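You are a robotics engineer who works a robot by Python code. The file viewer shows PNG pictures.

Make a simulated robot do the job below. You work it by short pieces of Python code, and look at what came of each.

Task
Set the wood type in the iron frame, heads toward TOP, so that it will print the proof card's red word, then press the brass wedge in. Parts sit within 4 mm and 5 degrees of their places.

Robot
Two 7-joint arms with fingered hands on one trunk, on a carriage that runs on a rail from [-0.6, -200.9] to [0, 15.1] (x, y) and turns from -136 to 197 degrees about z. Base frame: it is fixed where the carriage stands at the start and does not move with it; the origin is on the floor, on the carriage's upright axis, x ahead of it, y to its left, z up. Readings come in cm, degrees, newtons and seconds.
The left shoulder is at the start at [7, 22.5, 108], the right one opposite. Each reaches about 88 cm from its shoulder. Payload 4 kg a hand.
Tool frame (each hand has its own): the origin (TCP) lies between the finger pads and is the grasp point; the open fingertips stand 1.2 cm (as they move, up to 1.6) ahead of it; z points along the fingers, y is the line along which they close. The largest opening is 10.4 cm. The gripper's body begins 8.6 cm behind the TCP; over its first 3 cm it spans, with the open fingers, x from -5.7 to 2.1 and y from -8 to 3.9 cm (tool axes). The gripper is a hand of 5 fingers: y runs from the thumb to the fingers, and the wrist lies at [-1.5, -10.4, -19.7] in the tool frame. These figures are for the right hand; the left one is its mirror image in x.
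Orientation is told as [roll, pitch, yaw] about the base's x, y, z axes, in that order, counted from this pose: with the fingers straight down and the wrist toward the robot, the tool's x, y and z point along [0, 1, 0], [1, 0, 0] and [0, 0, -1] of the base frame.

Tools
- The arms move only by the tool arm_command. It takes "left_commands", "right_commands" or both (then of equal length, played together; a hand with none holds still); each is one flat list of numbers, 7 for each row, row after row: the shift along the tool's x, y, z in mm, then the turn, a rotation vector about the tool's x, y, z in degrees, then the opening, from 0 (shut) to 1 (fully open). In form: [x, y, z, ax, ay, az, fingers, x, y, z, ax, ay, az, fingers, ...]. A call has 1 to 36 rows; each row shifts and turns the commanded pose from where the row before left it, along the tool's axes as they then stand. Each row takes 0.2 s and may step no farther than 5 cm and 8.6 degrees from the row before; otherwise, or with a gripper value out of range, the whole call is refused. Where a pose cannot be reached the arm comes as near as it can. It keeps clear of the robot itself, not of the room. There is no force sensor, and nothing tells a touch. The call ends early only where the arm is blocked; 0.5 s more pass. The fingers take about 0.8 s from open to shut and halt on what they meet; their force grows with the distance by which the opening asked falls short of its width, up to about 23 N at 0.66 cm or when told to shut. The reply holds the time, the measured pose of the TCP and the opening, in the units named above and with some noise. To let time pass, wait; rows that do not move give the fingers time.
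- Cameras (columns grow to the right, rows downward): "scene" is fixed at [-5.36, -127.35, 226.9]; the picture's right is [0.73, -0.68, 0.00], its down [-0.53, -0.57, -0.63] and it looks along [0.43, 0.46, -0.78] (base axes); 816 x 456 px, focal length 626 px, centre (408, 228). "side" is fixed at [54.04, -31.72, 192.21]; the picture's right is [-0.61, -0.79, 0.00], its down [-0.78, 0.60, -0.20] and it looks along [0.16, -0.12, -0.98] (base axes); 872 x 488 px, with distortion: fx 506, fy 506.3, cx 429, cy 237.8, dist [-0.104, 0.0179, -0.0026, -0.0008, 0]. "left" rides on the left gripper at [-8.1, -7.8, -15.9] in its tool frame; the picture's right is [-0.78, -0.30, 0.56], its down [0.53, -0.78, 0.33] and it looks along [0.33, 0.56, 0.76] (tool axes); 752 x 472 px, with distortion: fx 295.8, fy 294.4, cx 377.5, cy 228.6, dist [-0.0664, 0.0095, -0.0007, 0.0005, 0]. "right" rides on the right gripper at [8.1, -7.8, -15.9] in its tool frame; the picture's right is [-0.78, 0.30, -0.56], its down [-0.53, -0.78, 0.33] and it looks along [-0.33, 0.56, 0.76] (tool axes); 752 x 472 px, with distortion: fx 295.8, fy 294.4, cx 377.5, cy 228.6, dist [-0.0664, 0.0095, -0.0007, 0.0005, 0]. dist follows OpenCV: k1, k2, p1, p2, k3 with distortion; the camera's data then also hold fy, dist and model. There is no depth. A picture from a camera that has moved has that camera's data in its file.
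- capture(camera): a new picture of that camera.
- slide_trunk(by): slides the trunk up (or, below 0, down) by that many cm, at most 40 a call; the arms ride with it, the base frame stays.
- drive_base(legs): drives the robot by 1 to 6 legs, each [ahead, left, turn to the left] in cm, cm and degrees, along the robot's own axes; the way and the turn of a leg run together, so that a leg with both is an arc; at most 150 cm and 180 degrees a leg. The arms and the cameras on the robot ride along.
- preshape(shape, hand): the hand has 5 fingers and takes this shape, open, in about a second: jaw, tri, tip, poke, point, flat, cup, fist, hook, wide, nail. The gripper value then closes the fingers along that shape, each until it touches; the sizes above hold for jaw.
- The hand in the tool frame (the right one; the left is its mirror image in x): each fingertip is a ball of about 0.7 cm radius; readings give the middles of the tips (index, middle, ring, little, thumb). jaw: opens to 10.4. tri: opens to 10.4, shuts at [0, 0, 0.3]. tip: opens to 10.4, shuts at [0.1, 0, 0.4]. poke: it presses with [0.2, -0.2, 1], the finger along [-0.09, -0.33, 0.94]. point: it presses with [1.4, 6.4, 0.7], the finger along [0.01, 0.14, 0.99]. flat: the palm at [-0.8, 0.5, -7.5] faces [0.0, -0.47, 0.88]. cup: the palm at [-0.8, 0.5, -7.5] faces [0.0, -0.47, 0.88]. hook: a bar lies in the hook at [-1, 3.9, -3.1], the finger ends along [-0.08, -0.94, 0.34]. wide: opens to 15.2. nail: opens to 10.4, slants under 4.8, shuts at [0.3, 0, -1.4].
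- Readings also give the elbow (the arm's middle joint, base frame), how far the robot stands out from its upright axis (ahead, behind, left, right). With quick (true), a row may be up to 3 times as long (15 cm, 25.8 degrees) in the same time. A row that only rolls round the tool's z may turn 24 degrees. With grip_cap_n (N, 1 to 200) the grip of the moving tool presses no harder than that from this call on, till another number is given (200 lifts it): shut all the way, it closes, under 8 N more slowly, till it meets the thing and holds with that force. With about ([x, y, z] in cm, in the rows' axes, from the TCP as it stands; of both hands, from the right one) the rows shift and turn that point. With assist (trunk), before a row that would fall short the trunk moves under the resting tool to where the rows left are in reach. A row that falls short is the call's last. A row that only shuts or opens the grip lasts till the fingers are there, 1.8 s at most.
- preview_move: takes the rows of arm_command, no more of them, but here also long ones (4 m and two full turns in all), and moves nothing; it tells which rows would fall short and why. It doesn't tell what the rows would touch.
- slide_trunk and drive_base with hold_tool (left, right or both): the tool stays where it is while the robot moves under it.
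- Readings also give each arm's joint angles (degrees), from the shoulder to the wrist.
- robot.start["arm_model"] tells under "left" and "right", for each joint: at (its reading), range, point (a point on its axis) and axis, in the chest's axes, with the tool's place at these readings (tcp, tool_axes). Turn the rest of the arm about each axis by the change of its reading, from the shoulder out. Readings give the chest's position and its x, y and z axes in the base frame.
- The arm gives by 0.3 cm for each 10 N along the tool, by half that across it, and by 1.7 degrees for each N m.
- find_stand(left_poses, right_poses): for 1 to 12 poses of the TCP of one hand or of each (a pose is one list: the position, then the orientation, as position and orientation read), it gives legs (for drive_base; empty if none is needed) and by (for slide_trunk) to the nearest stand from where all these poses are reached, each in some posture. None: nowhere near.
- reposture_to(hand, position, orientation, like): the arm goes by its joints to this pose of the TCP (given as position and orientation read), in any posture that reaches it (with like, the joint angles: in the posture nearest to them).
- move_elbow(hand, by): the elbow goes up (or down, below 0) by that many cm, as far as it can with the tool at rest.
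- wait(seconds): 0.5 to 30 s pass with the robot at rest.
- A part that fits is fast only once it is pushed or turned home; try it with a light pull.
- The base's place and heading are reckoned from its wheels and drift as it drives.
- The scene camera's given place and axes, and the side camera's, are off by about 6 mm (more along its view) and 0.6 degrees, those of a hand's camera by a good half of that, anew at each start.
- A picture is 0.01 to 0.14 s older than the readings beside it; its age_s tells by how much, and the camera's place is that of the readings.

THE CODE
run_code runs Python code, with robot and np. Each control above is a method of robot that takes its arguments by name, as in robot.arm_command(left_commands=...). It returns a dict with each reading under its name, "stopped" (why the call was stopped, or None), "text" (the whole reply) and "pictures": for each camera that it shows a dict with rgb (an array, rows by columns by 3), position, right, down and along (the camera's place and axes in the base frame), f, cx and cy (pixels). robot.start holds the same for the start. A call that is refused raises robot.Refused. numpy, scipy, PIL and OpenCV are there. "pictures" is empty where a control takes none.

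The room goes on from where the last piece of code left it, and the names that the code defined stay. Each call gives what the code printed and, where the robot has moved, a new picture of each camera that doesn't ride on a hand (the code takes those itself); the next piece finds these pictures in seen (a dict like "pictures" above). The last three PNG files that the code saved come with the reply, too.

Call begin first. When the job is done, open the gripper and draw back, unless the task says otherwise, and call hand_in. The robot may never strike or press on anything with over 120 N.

Request:
begin()

```text
The code runs in /workdir/runs/start0.
clock: 0.0
left_position: [58.56, -11.74, 116.16]
left_orientation: [-0.1, 0.0, 0.0]
left_opening: 10.35
left_shape: jaw
left_fingertips: [[-0.57, 5.8, 0.29], [1.05, 5.95, 0.36], [2.78, 5.97, 0.02], [4.34, 5.66, -1.87], [0.01, -5.91, 0.27]]
left_joint angles: [100.7, -14.2, -45.9, 59.3, 38.0, -112.6, 51.7]
left_elbow: [38.59, 12.52, 115.23]
right_position: [34.13, -44.81, 104.47]
right_orientation: [0.0, 0.0, 0.0]
right_opening: 10.35
right_shape: jaw
right_fingertips: [[0.61, 5.79, 0.3], [-1.1, 5.9, 0.38], [-2.79, 5.88, -0.03], [-4.26, 5.7, -1.9], [-0.04, -5.93, 0.13]]
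right_joint angles: [-4.1, 70.1, 57.6, 126.5, 86.4, -110.5, 20.5]
right_elbow: [7.25, -54.99, 98.1]
trunk travel left (down, up): [-57.5, 36.5]
robot x, y, heading: [0.22, -0.07, 0.2]
stands out: [66.0, 22.8, 37.1, 222.9]
chest position: [0.05, -0.11, 108.0]
chest axes: [[1.0, 0.0, 0.0], [0.0, 1.0, 0.0], [0.0, 0.0, 1.0]]
at 0 s; pictures: scene, side
```

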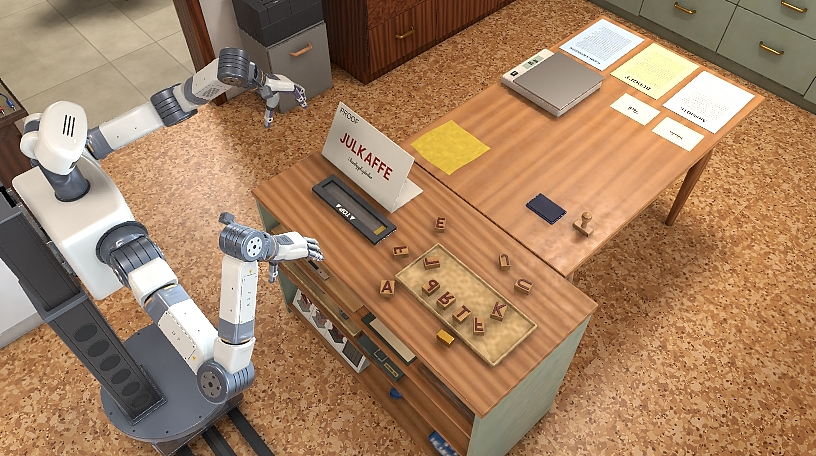

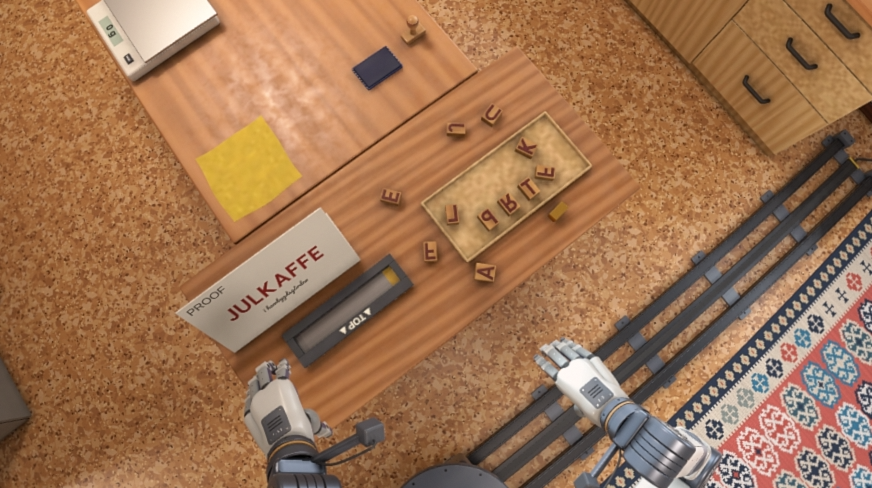

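```python
from PIL import Image
import cv2, json
s=robot.start
print(s.keys())
for k,v in s['pictures'].items():
    print(k,{a:b for a,b in v.items() if a!='rgb'})
print(s['arm_model'])
def crop(p,box,sc,name):
    im=Image.fromarray(p['rgb']).crop(box)
    im=im.resize((int(im.width*sc),int(im.height*sc)),Image.LANCZOS); im.save(name)
crop(s['pictures']['side'],(260,90,620,380),4,'a.png')
crop(s['pictures']['scene'],(290,160,570,380),5,'b.png')
```

```text
dict_keys(['stopped', 'text', 'clock', 'left_position', 'left_orientation', 'left_opening', 'left_shape', 'left_fingertips', 'left_joint angles', 'left_elbow', 'right_position', 'right_orientation', 'right_opening', 'right_shape', 'right_fingertips', 'right_joint angles', 'right_elbow', 'trunk travel left (down, up)', 'robot x, y, heading', 'stands out', 'chest position', 'chest axes', 'pictures', 'arm_model'])
scene {'position': array([  -5.36, -127.35,  226.9 ]), 'right': array([ 0.7331, -0.6801,  0.    ]), 'down': array([-0.5278, -0.569 , -0.6306]), 'along': array([ 0.4288,  0.4623, -0.7761]), 'f': 626.4, 'cx': 408.0, 'cy': 228.0, 'age_s': 0.095}
right {'position': array([ 26.39, -36.72, 120.18]), 'right': array([ 0.2949, -0.7767,  0.5565]), 'down': array([-0.777 , -0.5339, -0.3333]), 'along': array([ 0.5561, -0.3342, -0.761 ]), 'f': 295.8, 'cx': 377.5, 'cy': 228.6, 'fy': 294.4, 'dist': array([-0.0664,  0.0095, -0.0007,  0.0005,  0.    ]), 'model': 'radial', 'age_s': 0.099}
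left {'position': array([ 50.52, -19.87, 131.98]), 'right': array([-0.2951, -0.7769, -0.5563]), 'down': array([-0.7773,  0.5337, -0.333 ]), 'along': array([ 0.5557,  0.3341, -0.7613]), 'f': 295.8, 'cx': 377.5, 'cy': 228.6, 'fy': 294.4, 'dist': array([-0.0664,  0.0095, -0.0007,  0.0005,  0.    ]), 'model': 'radial', 'age_s': 0.086}
side {'position': array([ 54.04, -31.72, 192.21]), 'right': array([-0.6097, -0.7926,  0.    ]), 'down': array([-0.7769,  0.5976, -0.1984]), 'along': array([ 0.1573, -0.121 , -0.9801]), 'f': 506.0, 'cx': 429.0, 'cy': 237.8, 'fy': 506.3, 'dist': array([-0.104 ,  0.0179, -0.0026, -0.0008,  0.    ]), 'model': 'radial', 'age_s': 0.102}
{'left': {'at': [100.71, -14.22, -45.92, 59.28, 37.99, -112.62, 51.68], 'range': [[-66.0, 170.0], [-23.0, 147.0], [-147.0, 147.0], [2.0, 144.0], [-164.0, 164.0], [-115.0, 115.0], [-172.0, 172.0]], 'point': [[7.0, 15.5, 0.0], [7.0, 22.5, 0.0], [16.71, 19.99, 1.84], [38.78, 12.75, 7.42], [43.04, 5.63, 13.74], [47.97, -10.13, 27.91], [51.28, -10.13, 23.52]], 'axis': [[0.0, -1.0, 0.0], [-0.1858, 0.0, 0.9826], [-0.9525, 0.2457, -0.1801], [-0.0345, -0.6743, -0.7376], [-0.2264, 0.7242, -0.6514], [-0.6263, -0.6204, -0.472], [-0.6015, -0.0006, 0.7989]], 'slides': [False, False, False, False, False, False, False], 'tcp': [58.41, -11.62, 8.19], 'tool_axes': [[-0.0008, 1.0, 0.0002], [1.0, 0.0008, -0.0004], [-0.0004, 0.0002, -1.0]]}, 'right': {'at': [-4.14, 70.14, 57.64, 126.48, 86.37, -110.5, 20.52], 'range': [[-66.0, 170.0], [-23.0, 147.0], [-147.0, 147.0], [2.0, 144.0], [-164.0, 164.0], [-115.0, 115.0], [-172.0, 172.0]], 'point': [[7.0, -15.5, 0.0], [7.0, -22.5, 0.0], [6.75, -32.09, -3.46], [7.35, -55.05, -10.01], [13.03, -53.54, -1.39], [23.69, -46.4, 16.18], [27.0, -46.4, 11.79]], 'axis': [[0.0, -1.0, 0.0], [-0.9974, 0.0, 0.0721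], [-0.0245, -0.9405, -0.3389], [-0.8062, -0.1818, 0.563], [0.4899, 0.3284, 0.8076], [0.28, -0.9365, 0.211], [0.6018, 0.0, -0.7986]], 'slides': [False, False, False, False, False, False, False], 'tcp': [34.13, -44.9, -3.55], 'tool_axes': [[0.0, 1.0, 0.0], [1.0, 0.0, 0.0], [0.0, 0.0, -1.0]]}}
at 0 s; pictures: a.png, b.png
```

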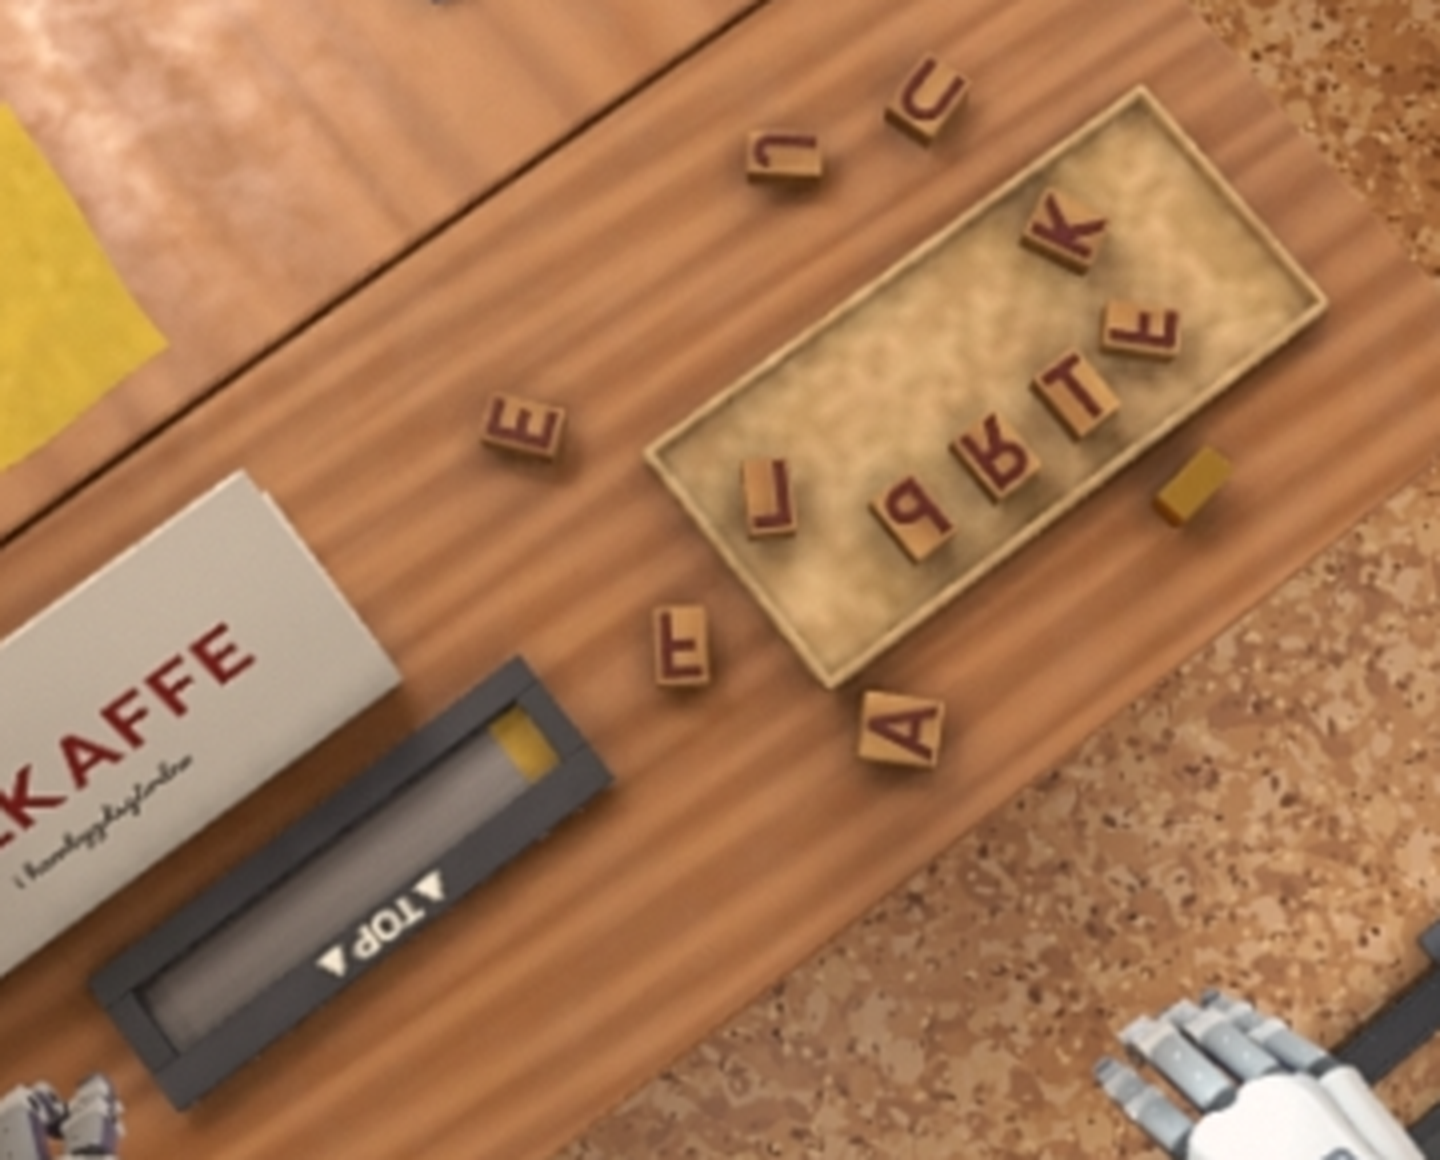

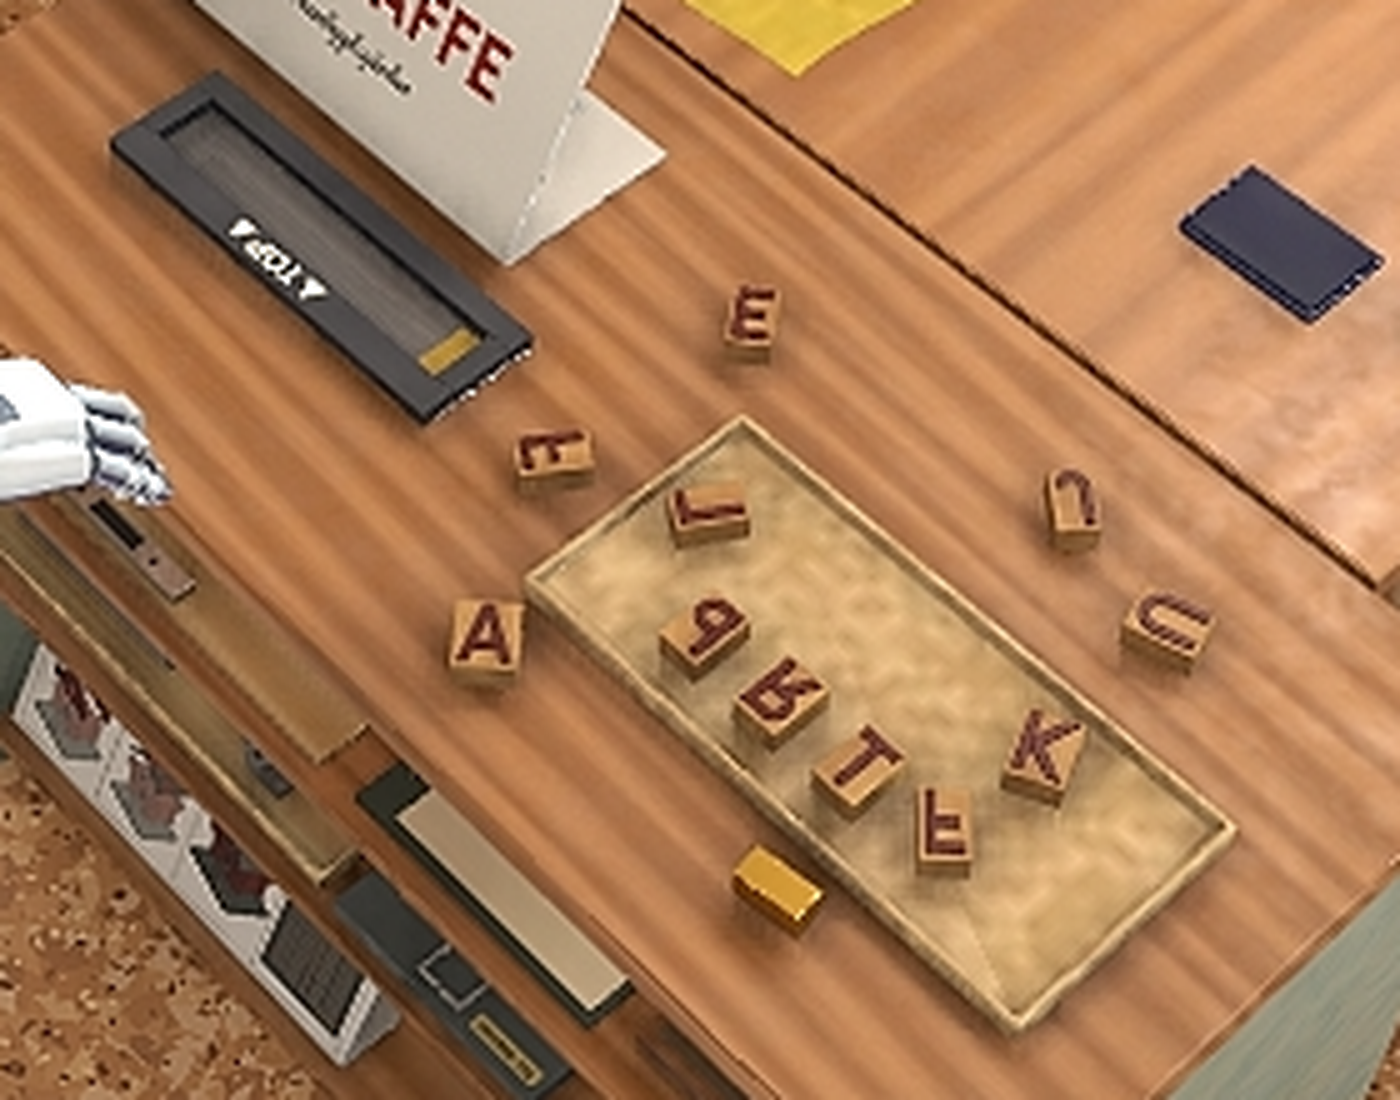

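```python
from scipy.spatial.transform import Rotation as Rot
np.set_printoptions(precision=2,suppress=True,linewidth=160)
def Kd(p):
    K=np.array([[p['f'],0,p['cx']],[0,p.get('fy',p['f']),p['cy']],[0,0,1.]])
    return K,np.array(p.get('dist',np.zeros(5)),float)
def Rc(p): return np.array([p['right'],p['down'],p['along']],float).T
def ray(p,uv):
    K,d=Kd(p)
    n=cv2.undistortPointsIter(np.array([[uv]],float),K,d,None,None,(3,50,1e-9))[0,0]
    v=Rc(p)@np.array([n[0],n[1],1]); return np.array(p['position'],float),v/np.linalg.norm(v)
def onz(p,uv,z):
    o,v=ray(p,uv); return o+v*(z-o[2])/v[2]
def proj(p,X):
    K,d=Kd(p); X=np.atleast_2d(np.array(X,float))
    Y=(X-p['position'])@Rc(p)
    return cv2.projectPoints(Y,np.zeros(3),np.zeros(3),K,d)[0][:,0]
def tri(obs):
    A=np.zeros((3,3));b=np.zeros(3);rs=[]
    for p,uv in obs:
        o,v=ray(p,uv);M=np.eye(3)-np.outer(v,v);A+=M;b+=M@o;rs.append((o,M))
    X=np.linalg.solve(A,b)
    return X,[round(float(np.linalg.norm(M@(X-o))),2) for o,M in rs]
SI=s['pictures']['side'];SC=s['pictures']['scene']
a=lambda u,v:(260+u/4-.5,90+v/4-.5)
b=lambda u,v:(290+u/5-.5,160+v/5-.5)
pairs={'E':((523,424),(753,312)),'F1':((682,645),(553,450)),'A':((902,727),(487,635)),'L':((770,497),(708,503)),'J':((785,153),(1073,499)),'U':((930,94),(1170,618)),'K':((1066,227),(1044,747)),'F2':((1141,326),(944,821)),'T':((1075,393),(858,760)),'R':((996,454),(781,692)),'P':((914,516),(705,627)),'W':((1194,484),(778,877)),
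'fr_far_right':((521,656),(532,340)),'fr_near_right':((613,776),(423,408)),'fr_near_left':((184,1108),(110,140)),'fr_far_left':((91,985),(217,71)),'ymark':((523,743),(448,352)),
'tray1':((646,455),(741,415)),'tray2':((831,686),(527,580)),'tray3':((1327,298),(1018,1025)),'tray4':((1141,87),(1238,826)),'cardbot':((401,679),(508,265))}
for k,(p1,p2) in pairs.items():
    print(k,*tri([(SI,a(*p1)),(SC,b(*p2))]))
print('cardtop',tri([(SI,(320,208)),(SC,(414,158))]),tri([(SI,(177,313)),(SC,(340,101))]))
Image.fromarray(s['pictures']['left']['rgb']).resize((1504,944),Image.LANCZOS).save('l.png')
Image.fromarray(s['pictures']['right']['rgb']).resize((1504,944),Image.LANCZOS).save('r.png')
```

```text
E [ 85.25 -44.49  79.42] [0.29, 0.29]
F1 [ 69.36 -43.86  79.1 ] [0.36, 0.36]
A [ 58.02 -50.85  78.7 ] [0.44, 0.44]
L [ 73.08 -53.09  79.58] [0.31, 0.31]
J [ 89.33 -67.05  78.93] [0.32, 0.32]
U [ 87.02 -76.4   78.98] [0.3, 0.3]
K [ 75.37 -77.36  79.14] [0.37, 0.37]
F2 [ 67.89 -76.86  79.23] [0.39, 0.39]
T [ 67.14 -71.07  79.36] [0.36, 0.36]
R [ 67.14 -65.08  79.34] [0.33, 0.33]
P [ 67.17 -59.01  79.16] [0.36, 0.36]
W [ 58.77 -73.17  79.23] [0.29, 0.29]
fr_far_right [ 74.56 -36.27  78.24] [0.38, 0.38]
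fr_near_right [ 65.81 -36.24  79.05] [0.37, 0.37]
fr_near_left [65.4  -6.3  79.15] [0.52, 0.52]
fr_far_left [74.1  -6.12 79.24] [0.37, 0.37]
ymark [ 70.44 -33.32  77.88] [0.49, 0.49]
tray1 [ 79.67 -49.16  78.43] [0.28, 0.28]
tray2 [ 62.42 -49.24  78.12] [0.37, 0.37]
tray3 [ 62.46 -87.45  78.07] [0.48, 0.48]
tray4 [ 79.88 -87.48  78.  ] [0.26, 0.26]
cardbot [ 77.98 -30.07  77.21] [0.27, 0.27]
cardtop (array([ 87.57, -30.1 ,  94.71]), [0.22, 0.22]) (array([87.23,  4.39, 95.72]), [0.28, 0.28])
at 0 s; pictures: l.png, r.png
```

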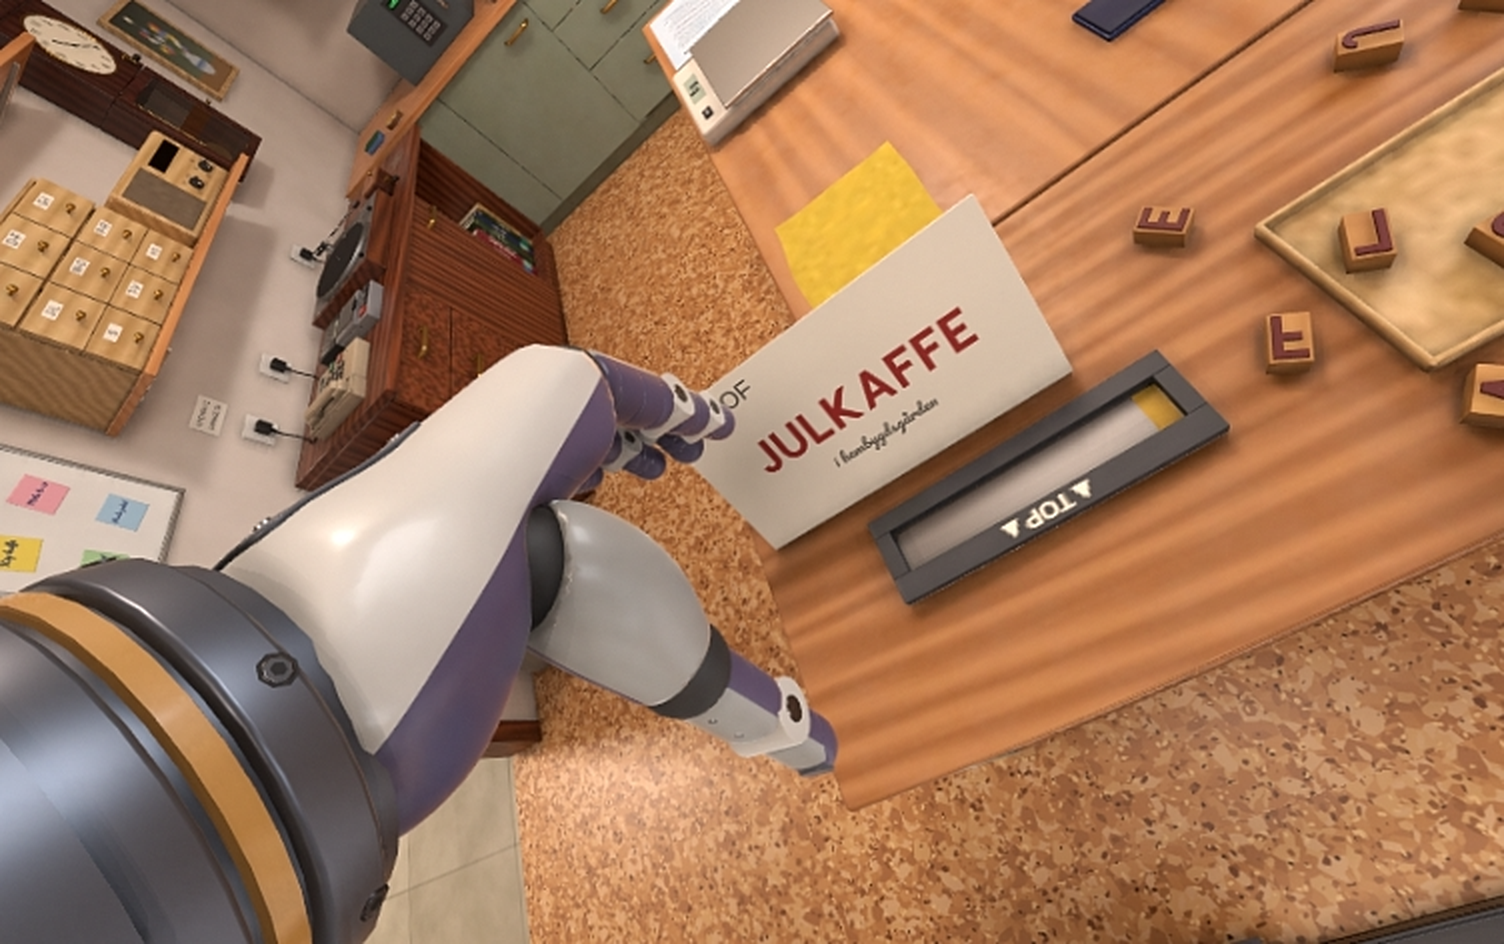

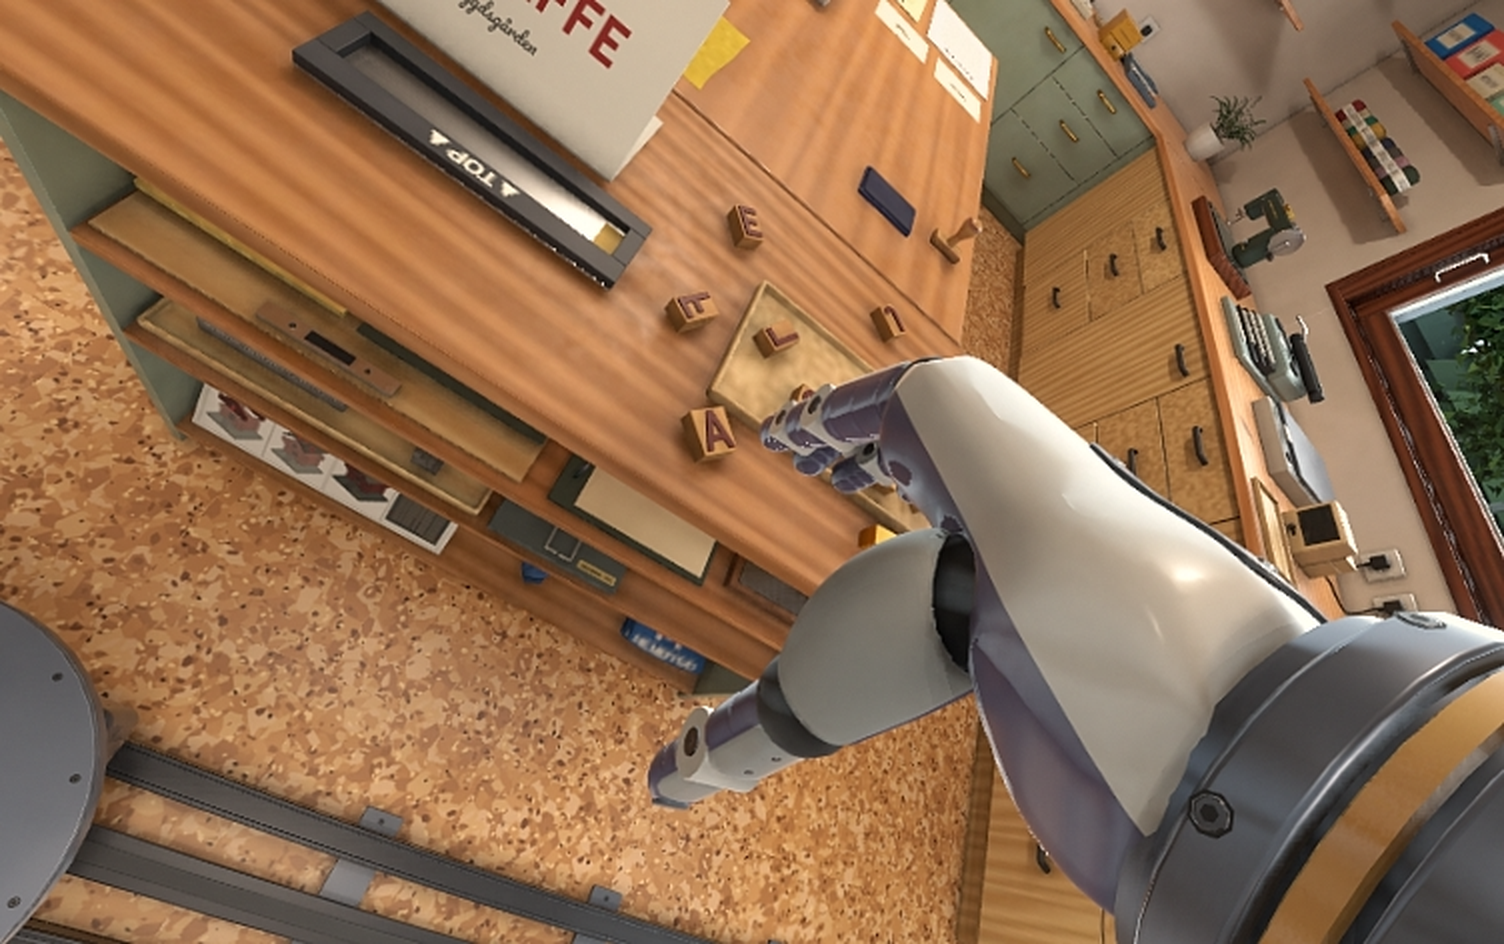

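```python
import time
from scipy.optimize import least_squares
R0=np.array([[0,1,0],[1,0,0],[0,0,-1.]]).T
def Rori(o): return Rot.from_euler('xyz',o,degrees=True).as_matrix()@R0
def oriR(R): return Rot.from_matrix(R@R0.T).as_euler('xyz',degrees=True)
AM=s['arm_model']
def rodr(a,t):
    K=np.array([[0,-a[2],a[1]],[a[2],0,-a[0]],[-a[1],a[0],0]]);return np.eye(3)+np.sin(t)*K+(1-np.cos(t))*K@K
def fk(h,q,pts=False):
    m=AM[h];R=np.eye(3);t=np.zeros(3);P=[]
    for i in range(7):
        ax=np.array(m['axis'][i]);ax=ax/np.linalg.norm(ax);p=np.array(m['point'][i])
        P.append(R@p+t)
        Ri=rodr(ax,np.radians(q[i]-m['at'][i]));t=t+R@(p-Ri@p);R=R@Ri
    out=(R@np.array(m['tcp'])+t,R@np.array(m['tool_axes']).T)
    return out+(P,) if pts else out
def ik(h,pos,ori,base=(0,0,108),q0=None,n=1):
    Rb=Rot.from_euler('z',base[1],degrees=True).as_matrix()
    p=Rb.T@(np.array(pos)-[0,base[0],base[2]]);R=Rb.T@Rori(ori)
    rg=np.array(AM[h]['range']);lo=rg[:,0]+4;hi=rg[:,1]-4
    best=None
    for i in range(n):
        q=np.clip(q0 if (q0 is not None and i==0) else (lo+(hi-lo)*np.random.rand(7)),lo+.1,hi-.1)
        def f(q):
            a,B=fk(h,q);return np.r_[a-p,30*Rot.from_matrix(R.T@B).as_rotvec()]
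        r=least_squares(f,q,bounds=(lo,hi),max_nfev=40)
        if best is None or r.cost<best.cost:best=r
        if r.cost<1e-3:break
    return best.x,np.sqrt(2*best.cost)
print(robot.find_stand(right_poses=[[70,-10,79,0,0,0],[70,-33,79,0,0,0],[89.3,-67,79,0,0,52]]))
print(robot.find_stand(right_poses=[[87,-76.4,79,0,0,105]]))
print(robot.find_stand(right_poses=[[73,-53,79,0,0,142]]))
print(robot.find_stand(right_poses=[[58,-51,79,0,0,-130]]))
print(robot.find_stand(left_poses=[[58,-51,79,0,0,-130]]))
crop(s['pictures']['left'],(540,0,752,220),6,'l.png')
```

```text
{'stopped': None, 'text': 'legs: None\nby: None', 'legs': None, 'by': None, 'pictures': {}}
{'stopped': None, 'text': 'legs: None\nby: None', 'legs': None, 'by': None, 'pictures': {}}
{'stopped': None, 'text': 'legs: [[-0.14, -45.31, 0.0], [0.0, 0.0, 60.0]]\nby: -10.0', 'legs': [[-0.14, -45.31, 0.0], [0.0, 0.0, 60.0]], 'by': -10.0, 'pictures': {}}
{'stopped': None, 'text': 'legs: [[-0.02, -7.81, 0.0], [0.0, 0.0, 15.0]]\nby: -10.0', 'legs': [[-0.02, -7.81, 0.0], [0.0, 0.0, 15.0]], 'by': -10.0, 'pictures': {}}
{'stopped': None, 'text': 'legs: [[-0.07, -22.81, 0.0], [0.0, 0.0, -60.0]]\nby: 0.0', 'legs': [[-0.07, -22.81, 0.0], [0.0, 0.0, -60.0]], 'by': 0.0, 'pictures': {}}
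at 0 s; pictures: scene, side, l.png
```

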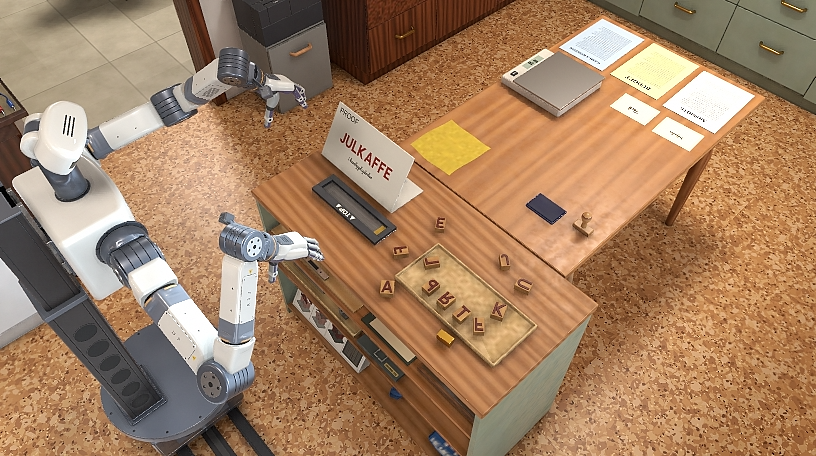

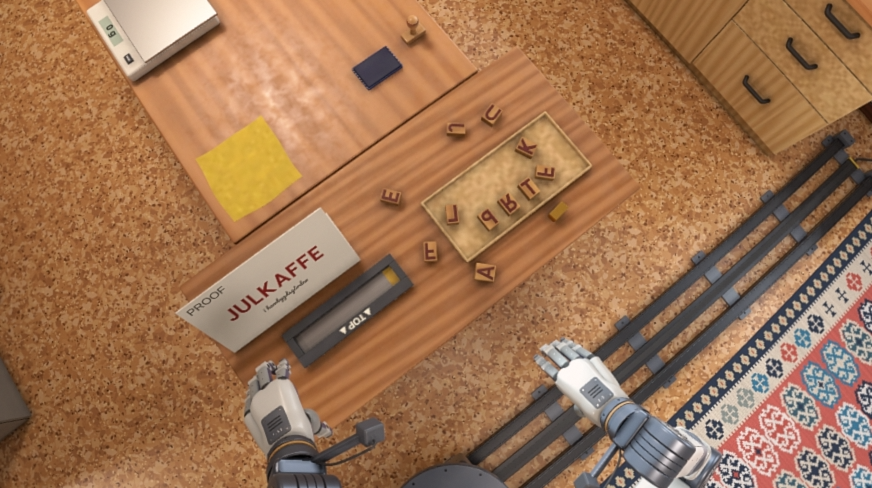

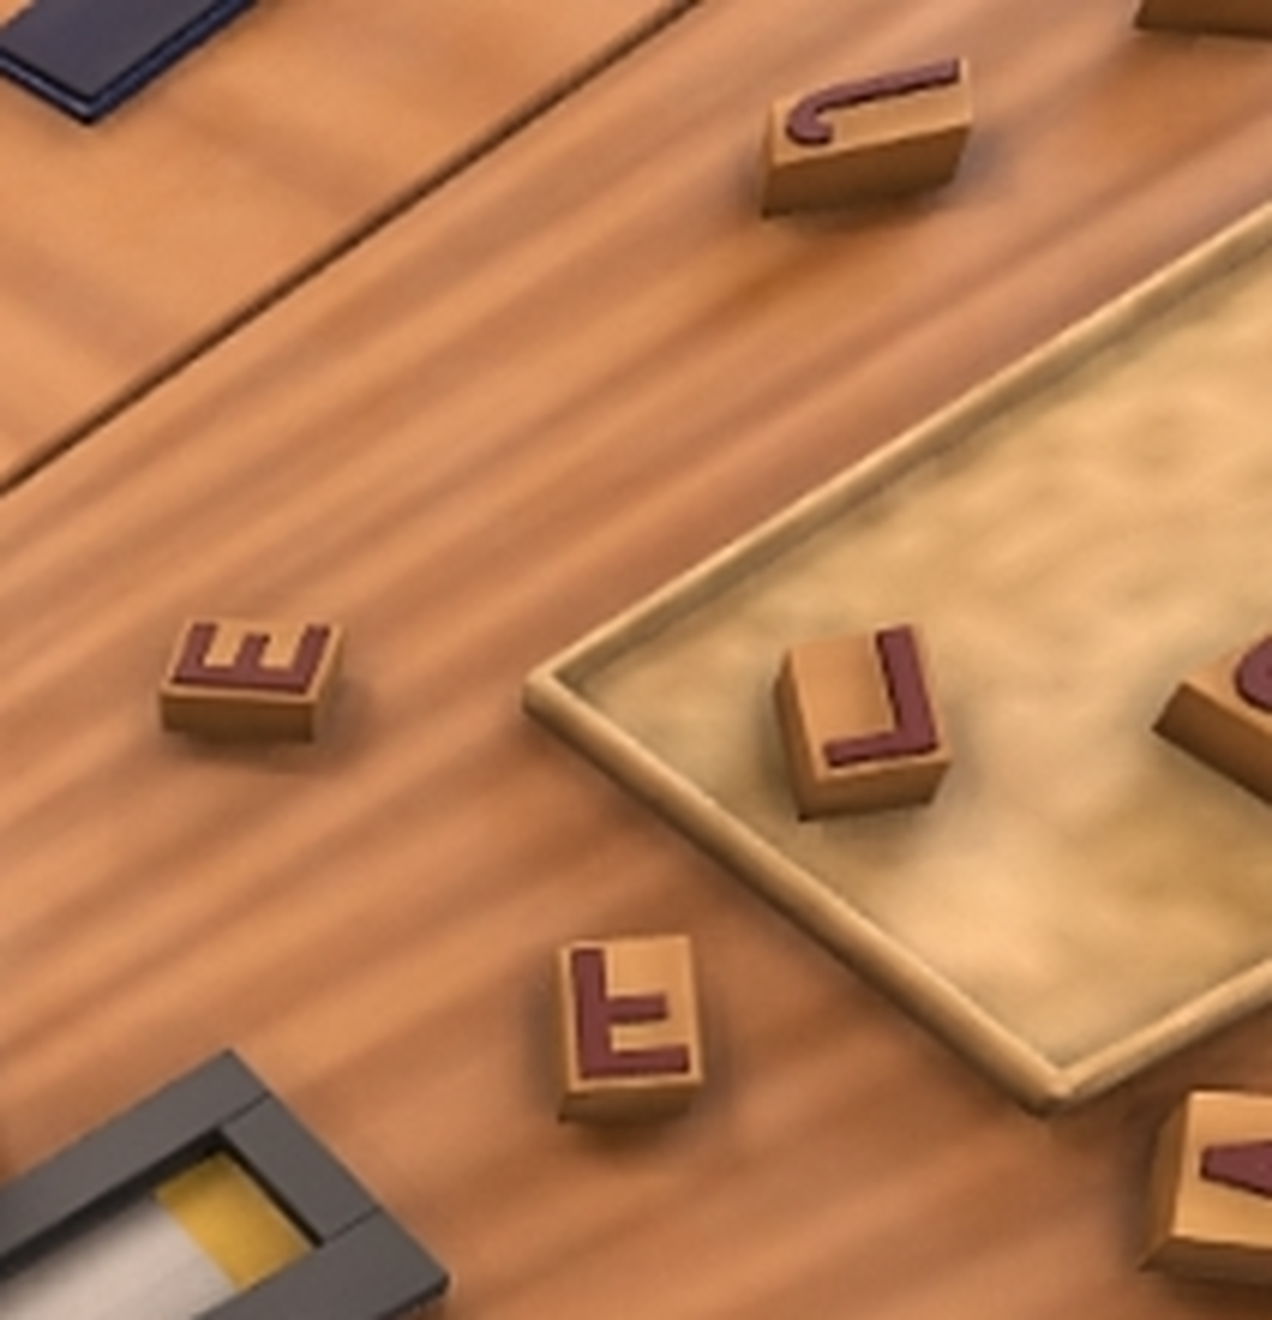

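```python
def reachd(h,pos,yaw,by,bh,zt=103):
    w=np.array(pos)+Rori([0,0,yaw])@np.array([-1.5 if h=='right' else 1.5,-10.4,-19.7])
    sh=Rot.from_euler('z',bh,degrees=True).apply([7,-22.5 if h=='right' else 22.5,0])+[0,by,zt]
    return np.linalg.norm(w-sh)
T={'J':([89.3,-67,79],52),'U':([87,-76.4,79],15),'L':([73,-53,79],142),'L2':([73,-53,79],52),'K':([75.4,-77.4,79],26),'A':([58,-51,79],-128),'A2':([58,-51,79],-38),'F1':([69.4,-44,79],-38),'F2':([68,-77,79],45),'E':([85,-44.5,79],45),'W':([59,-73,79],90),'f0':([70,-10,79],0),'f1':([70,-33,79],0)}
for by,bh in [(-30,60),(-35,60),(-40,70),(-45,70),(-45,60),(-35,45),(-20,20)]:
    print(by,bh,{k:int(reachd('right',p,y,by,bh)) for k,(p,y) in T.items()})
t=time.time()
for by,bh in [(-42,60)]:
  for k,(p,y) in T.items():
    q,e=ik('right',p,[0,0,y],(by,bh,103),q0=np.array([70,20,40,50,20,-90,0.]),n=5);print(k,q.round(),round(e,2))
print(time.time()-t)
```

```text
-30 60 {'J': 73, 'U': 70, 'L': 63, 'L2': 52, 'K': 65, 'A': 41, 'A2': 28, 'F1': 37, 'F2': 63, 'E': 58, 'W': 61, 'f0': 43, 'f1': 36}
-35 60 {'J': 71, 'U': 67, 'L': 61, 'L2': 50, 'K': 61, 'A': 40, 'A2': 26, 'F1': 37, 'F2': 59, 'E': 57, 'W': 57, 'f0': 46, 'f1': 37}
-40 70 {'J': 70, 'U': 66, 'L': 61, 'L2': 49, 'K': 60, 'A': 39, 'A2': 26, 'F1': 37, 'F2': 58, 'E': 56, 'W': 56, 'f0': 46, 'f1': 36}
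-45 70 {'J': 67, 'U': 64, 'L': 59, 'L2': 47, 'K': 57, 'A': 40, 'A2': 25, 'F1': 37, 'F2': 54, 'E': 55, 'W': 52, 'f0': 50, 'f1': 38}
-45 60 {'J': 66, 'U': 62, 'L': 59, 'L2': 46, 'K': 55, 'A': 41, 'A2': 26, 'F1': 39, 'F2': 52, 'E': 55, 'W': 50, 'f0': 53, 'f1': 40}
-35 45 {'J': 70, 'U': 66, 'L': 62, 'L2': 49, 'K': 59, 'A': 42, 'A2': 28, 'F1': 40, 'F2': 56, 'E': 58, 'W': 54, 'f0': 52, 'f1': 40}
-20 20 {'J': 79, 'U': 75, 'L': 70, 'L2': 58, 'K': 68, 'A': 49, 'A2': 35, 'F1': 46, 'F2': 66, 'E': 66, 'W': 64, 'f0': 53, 'f1': 45}
J [ 55.  87. -96.   7. -13.  75.  99.] 1.29
U [ 45.  70. 102.  38. 157.  80. 116.] 0.25
L [ -42.   79.   49.   55.  112. -111. -118.] 0.0
L2 [   2.   39.   74.   95.   45. -111.  -43.] 0.0
K [-62.  46.  91.  68.  85. -72. -35.] 0.0
A [  57.    3.   72.  111. -102. -110.   70.] 0.0
A2 [ 75. -10.  91. 140. -58. -67. -33.] 0.12
F1 [  26.   15.   47.  116.  -38. -110.   23.] 0.04
F2 [ -29.   44.  108.   76.   57. -109.  -60.] 0.0
E [-58.  78.  60.  71.  95. -54. -18.] 0.0
W [ -57.   36.   96.   82.   99. -111.  -84.] 0.0
f0 [  42.   14.    8.   85.  -21. -101.   36.] 0.0
f1 [  22.   19.   37.  115.  -11. -108.   13.] 0.03
4.184146404266357
at 0 s; pictures: none, as the robot has not moved
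```

```python
ST=dict(s); GRIP={'left':1.0,'right':1.0}
def upd(r):
    for k,v in r.items():
        if k not in('pictures',): ST[k]=v
    if r.get('stopped'): print('STOPPED:',r['stopped'])
    return r
def pose(h='right'): return np.array(ST[h+'_position'],float),Rori(ST[h+'_orientation'])
def mkrows(p0,Ra,p1,Rb,g,step=3.0,astep=6.0):
    rv=Rot.from_matrix(Ra.T@Rb).as_rotvec()
    n=int(max(1,np.ceil(np.linalg.norm(p1-p0)/step),np.ceil(np.degrees(np.linalg.norm(rv))/astep)))
    rows=[];R=Ra.copy();dR=Rot.from_rotvec(rv/n).as_matrix()
    for i in range(n):
        d=R.T@((p1-p0)/n)*10
        rows.append([*d,*np.degrees(rv/n),g]);R=R@dR
    return rows
def send(h,rows,**kw):
    r=None
    for i in range(0,len(rows),36):
        r=upd(robot.arm_command(**{h+'_commands':[float(x) for row in rows[i:i+36] for x in row]},**kw))
        if r.get('stopped'): break
    return r
def prev(h,pos,ori):
    p0,Ra=pose(h)
    rows=mkrows(p0,Ra,np.array(pos,float),Rori(ori),GRIP[h],4.5,8)
    return robot.preview_move(**{h+'_commands':[float(x) for row in rows[:36] for x in row]})['text']
def show(h='right'):
    print(h,ST[h+'_position'],ST[h+'_orientation'],'open',ST[h+'_opening'],'q',ST[h+'_joint angles'],'el',ST[h+'_elbow'])
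def goto(pos,ori=None,h='right',g=None,step=3.0,astep=6.0,quiet=False,**kw):
    p0,Ra=pose(h)
    if g is not None: GRIP[h]=g
    Rb=Ra if ori is None else Rori(ori)
    r=send(h,mkrows(p0,Ra,np.array(pos,float),Rb,GRIP[h],step,astep),**kw)
    if not quiet: show(h)
    return r
print(prev('left',[40,30,112],[0,0,-10]))
r=upd(robot.preshape(shape='tri',hand='right'));print(r['text'])
```

```text
every row is in reach
left fingertips at the last pose, as now bent (base frame): [[45.4, 28.5, 111.8], [45.8, 30.2, 111.7], [46.2, 31.8, 112.1], [46.2, 33.4, 114.0], [34.0, 31.1, 111.9]]
clock: 0.9
left_position: [58.56, -11.73, 116.17]
left_orientation: [-0.1, 0.0, 0.0]
left_opening: 10.35
left_shape: jaw
left_fingertips: [[-0.57, 5.8, 0.29], [1.05, 5.95, 0.36], [2.78, 5.97, 0.02], [4.34, 5.66, -1.87], [0.01, -5.91, 0.27]]
left_joint angles: [100.7, -14.2, -45.9, 59.3, 38.0, -112.6, 51.7]
left_elbow: [38.59, 12.52, 115.23]
right_position: [34.13, -44.81, 104.48]
right_orientation: [0.0, 0.0, 0.0]
right_opening: 10.21
right_shape: tri
right_fingertips: [[0.89, 5.9, 0.33], [-0.9, 5.92, 0.48], [-2.48, -0.81, -4.99], [-3.57, -0.88, -5.63], [-0.04, -5.93, 0.13]]
right_joint angles: [-4.1, 70.1, 57.7, 126.5, 86.4, -110.5, 20.5]
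right_elbow: [7.25, -54.99, 98.1]
trunk travel left (down, up): [-57.5, 36.5]
robot x, y, heading: [0.22, -0.07, 0.2]
stands out: [66.0, 22.8, 37.1, 222.9]
chest position: [0.05, -0.11, 108.0]
chest axes: [[1.0, 0.0, 0.0], [0.0, 1.0, 0.0], [0.0, 0.0, 1.0]]
at 1 s; pictures: scene, side
```

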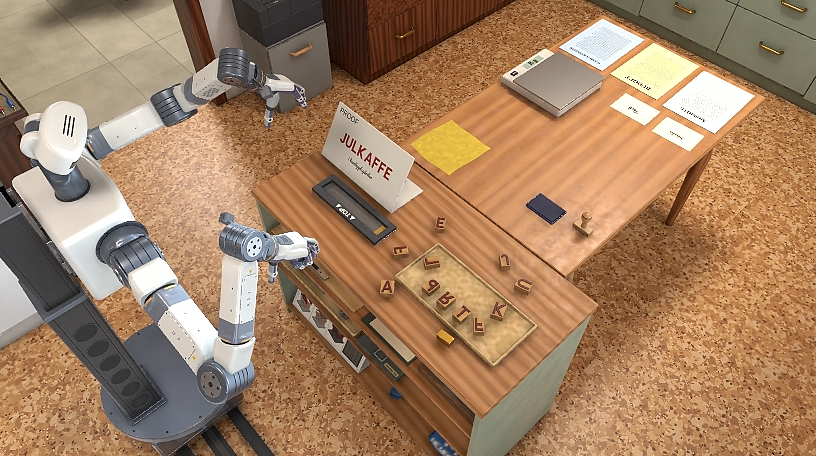

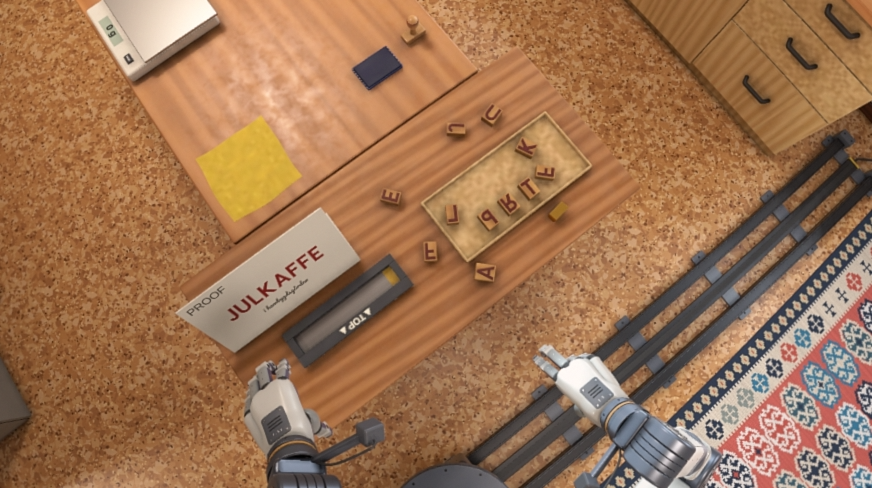

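```python
goto([40,25,112],[0,0,-20],h='left')
r=upd(robot.drive_base(legs=[[0,-48,0],[0,0,52]]));print(r['text'])
```

```text
left [39.78, 25.11, 111.98] [0.2, -0.1, -20.0] open 10.36 q [105.5, 69.4, -56.1, 125.0, 100.0, -96.7, 39.1] el [19.72, 53.67, 112.81]
clock: 9.3
left_position: [3.94, -0.61, 111.79]
left_orientation: [0.1, -0.1, 32.8]
left_opening: 10.36
left_shape: jaw
left_fingertips: [[-0.57, 5.8, 0.29], [1.05, 5.95, 0.36], [2.78, 5.97, 0.02], [4.34, 5.66, -1.87], [0.01, -5.91, 0.27]]
left_joint angles: [105.6, 69.3, -56.2, 125.0, 99.9, -96.8, 39.3]
left_elbow: [-30.68, 0.82, 112.68]
right_position: [56.24, -47.73, 104.42]
right_orientation: [-0.1, 0.1, 52.5]
right_opening: 10.21
right_shape: tri
right_fingertips: [[0.89, 5.9, 0.33], [-0.9, 5.92, 0.48], [-2.54, -0.71, -5.43], [-3.79, -0.8, -6.21], [0.09, -6.03, 0.22]]
right_joint angles: [-4.2, 70.2, 57.6, 126.5, 86.4, -110.5, 20.5]
right_elbow: [48.05, -75.42, 98.03]
trunk travel left (down, up): [-57.5, 36.5]
robot x, y, heading: [-0.09, -47.32, 52.5]
stands out: [75.2, 147.2, 61.3, 116.0]
chest position: [-0.21, -47.69, 108.11]
chest axes: [[0.6068, 0.7948, -0.0001], [-0.7948, 0.6068, -0.0003], [-0.0002, 0.0003, 1.0]]
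at 9 s; pictures: scene, side
```

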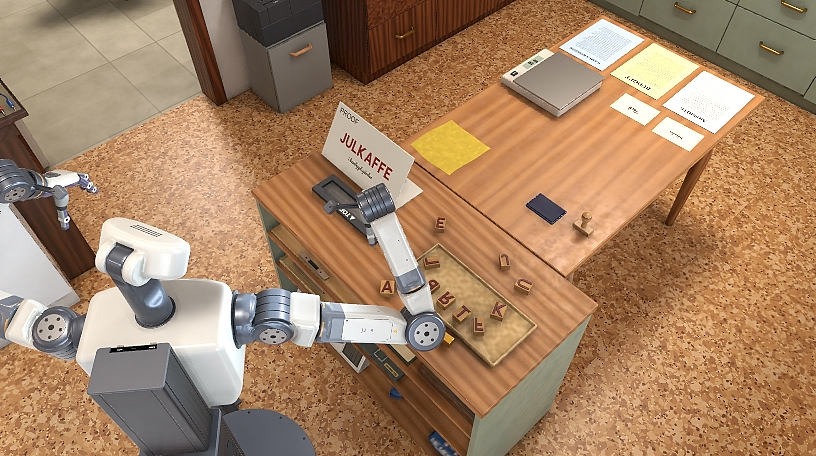

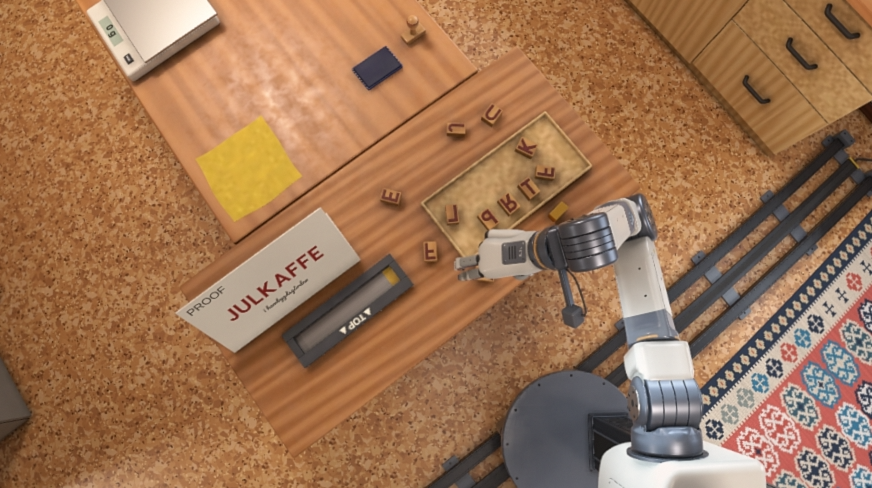

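```python
LOG=[]
def cap(cam='right',name=None,sc=2,box=None):
    r=robot.capture(camera=cam);p=r['pictures'][cam]
    for k,v in r.items():
        if k not in('pictures','text','stopped'): ST[k]=v
    p=dict(p);p['tcp']=pose('right');p['tips']=np.array(ST['right_fingertips']);p['cam']=cam
    LOG.append(p);p['id']=len(LOG)-1
    if name: crop(p,box or (0,0,p['rgb'].shape[1],p['rgb'].shape[0]),sc,name)
    return p
print(prev('right',[64,-28,92],[0,0,0]))
goto([62,-30,98],[0,0,0])
goto([64,-28,90],[0,0,0],g=0.55)
p=cap(name='a.png');print({a:b for a,b in p.items() if a!='rgb'})
print(robot.capture(camera='right')['text'])
```

```text
every row is in reach
right fingertips at the last pose, as now bent (base frame): [[69.7, -27.1, 91.7], [69.8, -28.9, 91.6], [63.2, -30.5, 97.5], [63.1, -31.8, 98.2], [57.9, -28.1, 91.8]]
right [61.84, -30.08, 98.06] [0.2, 0.1, 0.1] open 10.21 q [-34.2, 122.1, 38.6, 113.9, 76.8, -83.7, 99.3] el [51.55, -63.4, 123.01]
right [64.19, -27.9, 89.82] [0.1, 0.1, 0.2] open 5.58 q [-46.0, 125.5, 35.5, 109.9, 69.6, -73.7, 105.6] el [53.2, -59.24, 120.94]
{'position': array([ 56.39, -19.77, 105.5 ]), 'right': array([ 0.3 , -0.78,  0.55]), 'down': array([-0.77, -0.54, -0.33]), 'along': array([ 0.56, -0.33, -0.76]), 'f': 295.8, 'cx': 377.5, 'cy': 228.6, 'fy': 294.4, 'dist': array([-0.07,  0.01, -0.  ,  0.  ,  0.  ]), 'model': 'radial', 'age_s': 0.095, 'tcp': (array([ 64.19, -27.9 ,  89.82]), array([[-0.,  1., -0.],
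       [ 1.,  0.,  0.],
       [ 0., -0., -1.]])), 'tips': array([[ 0.9 ,  3.42,  0.38],
       [-0.88,  3.57,  0.37],
       [-2.52, -0.69, -5.59],
       [-3.59, -0.82, -6.09],
       [ 0.03, -3.47,  0.29]]), 'cam': 'right', 'id': 0}
taken
at 13 s; pictures: scene, side, a.png
```

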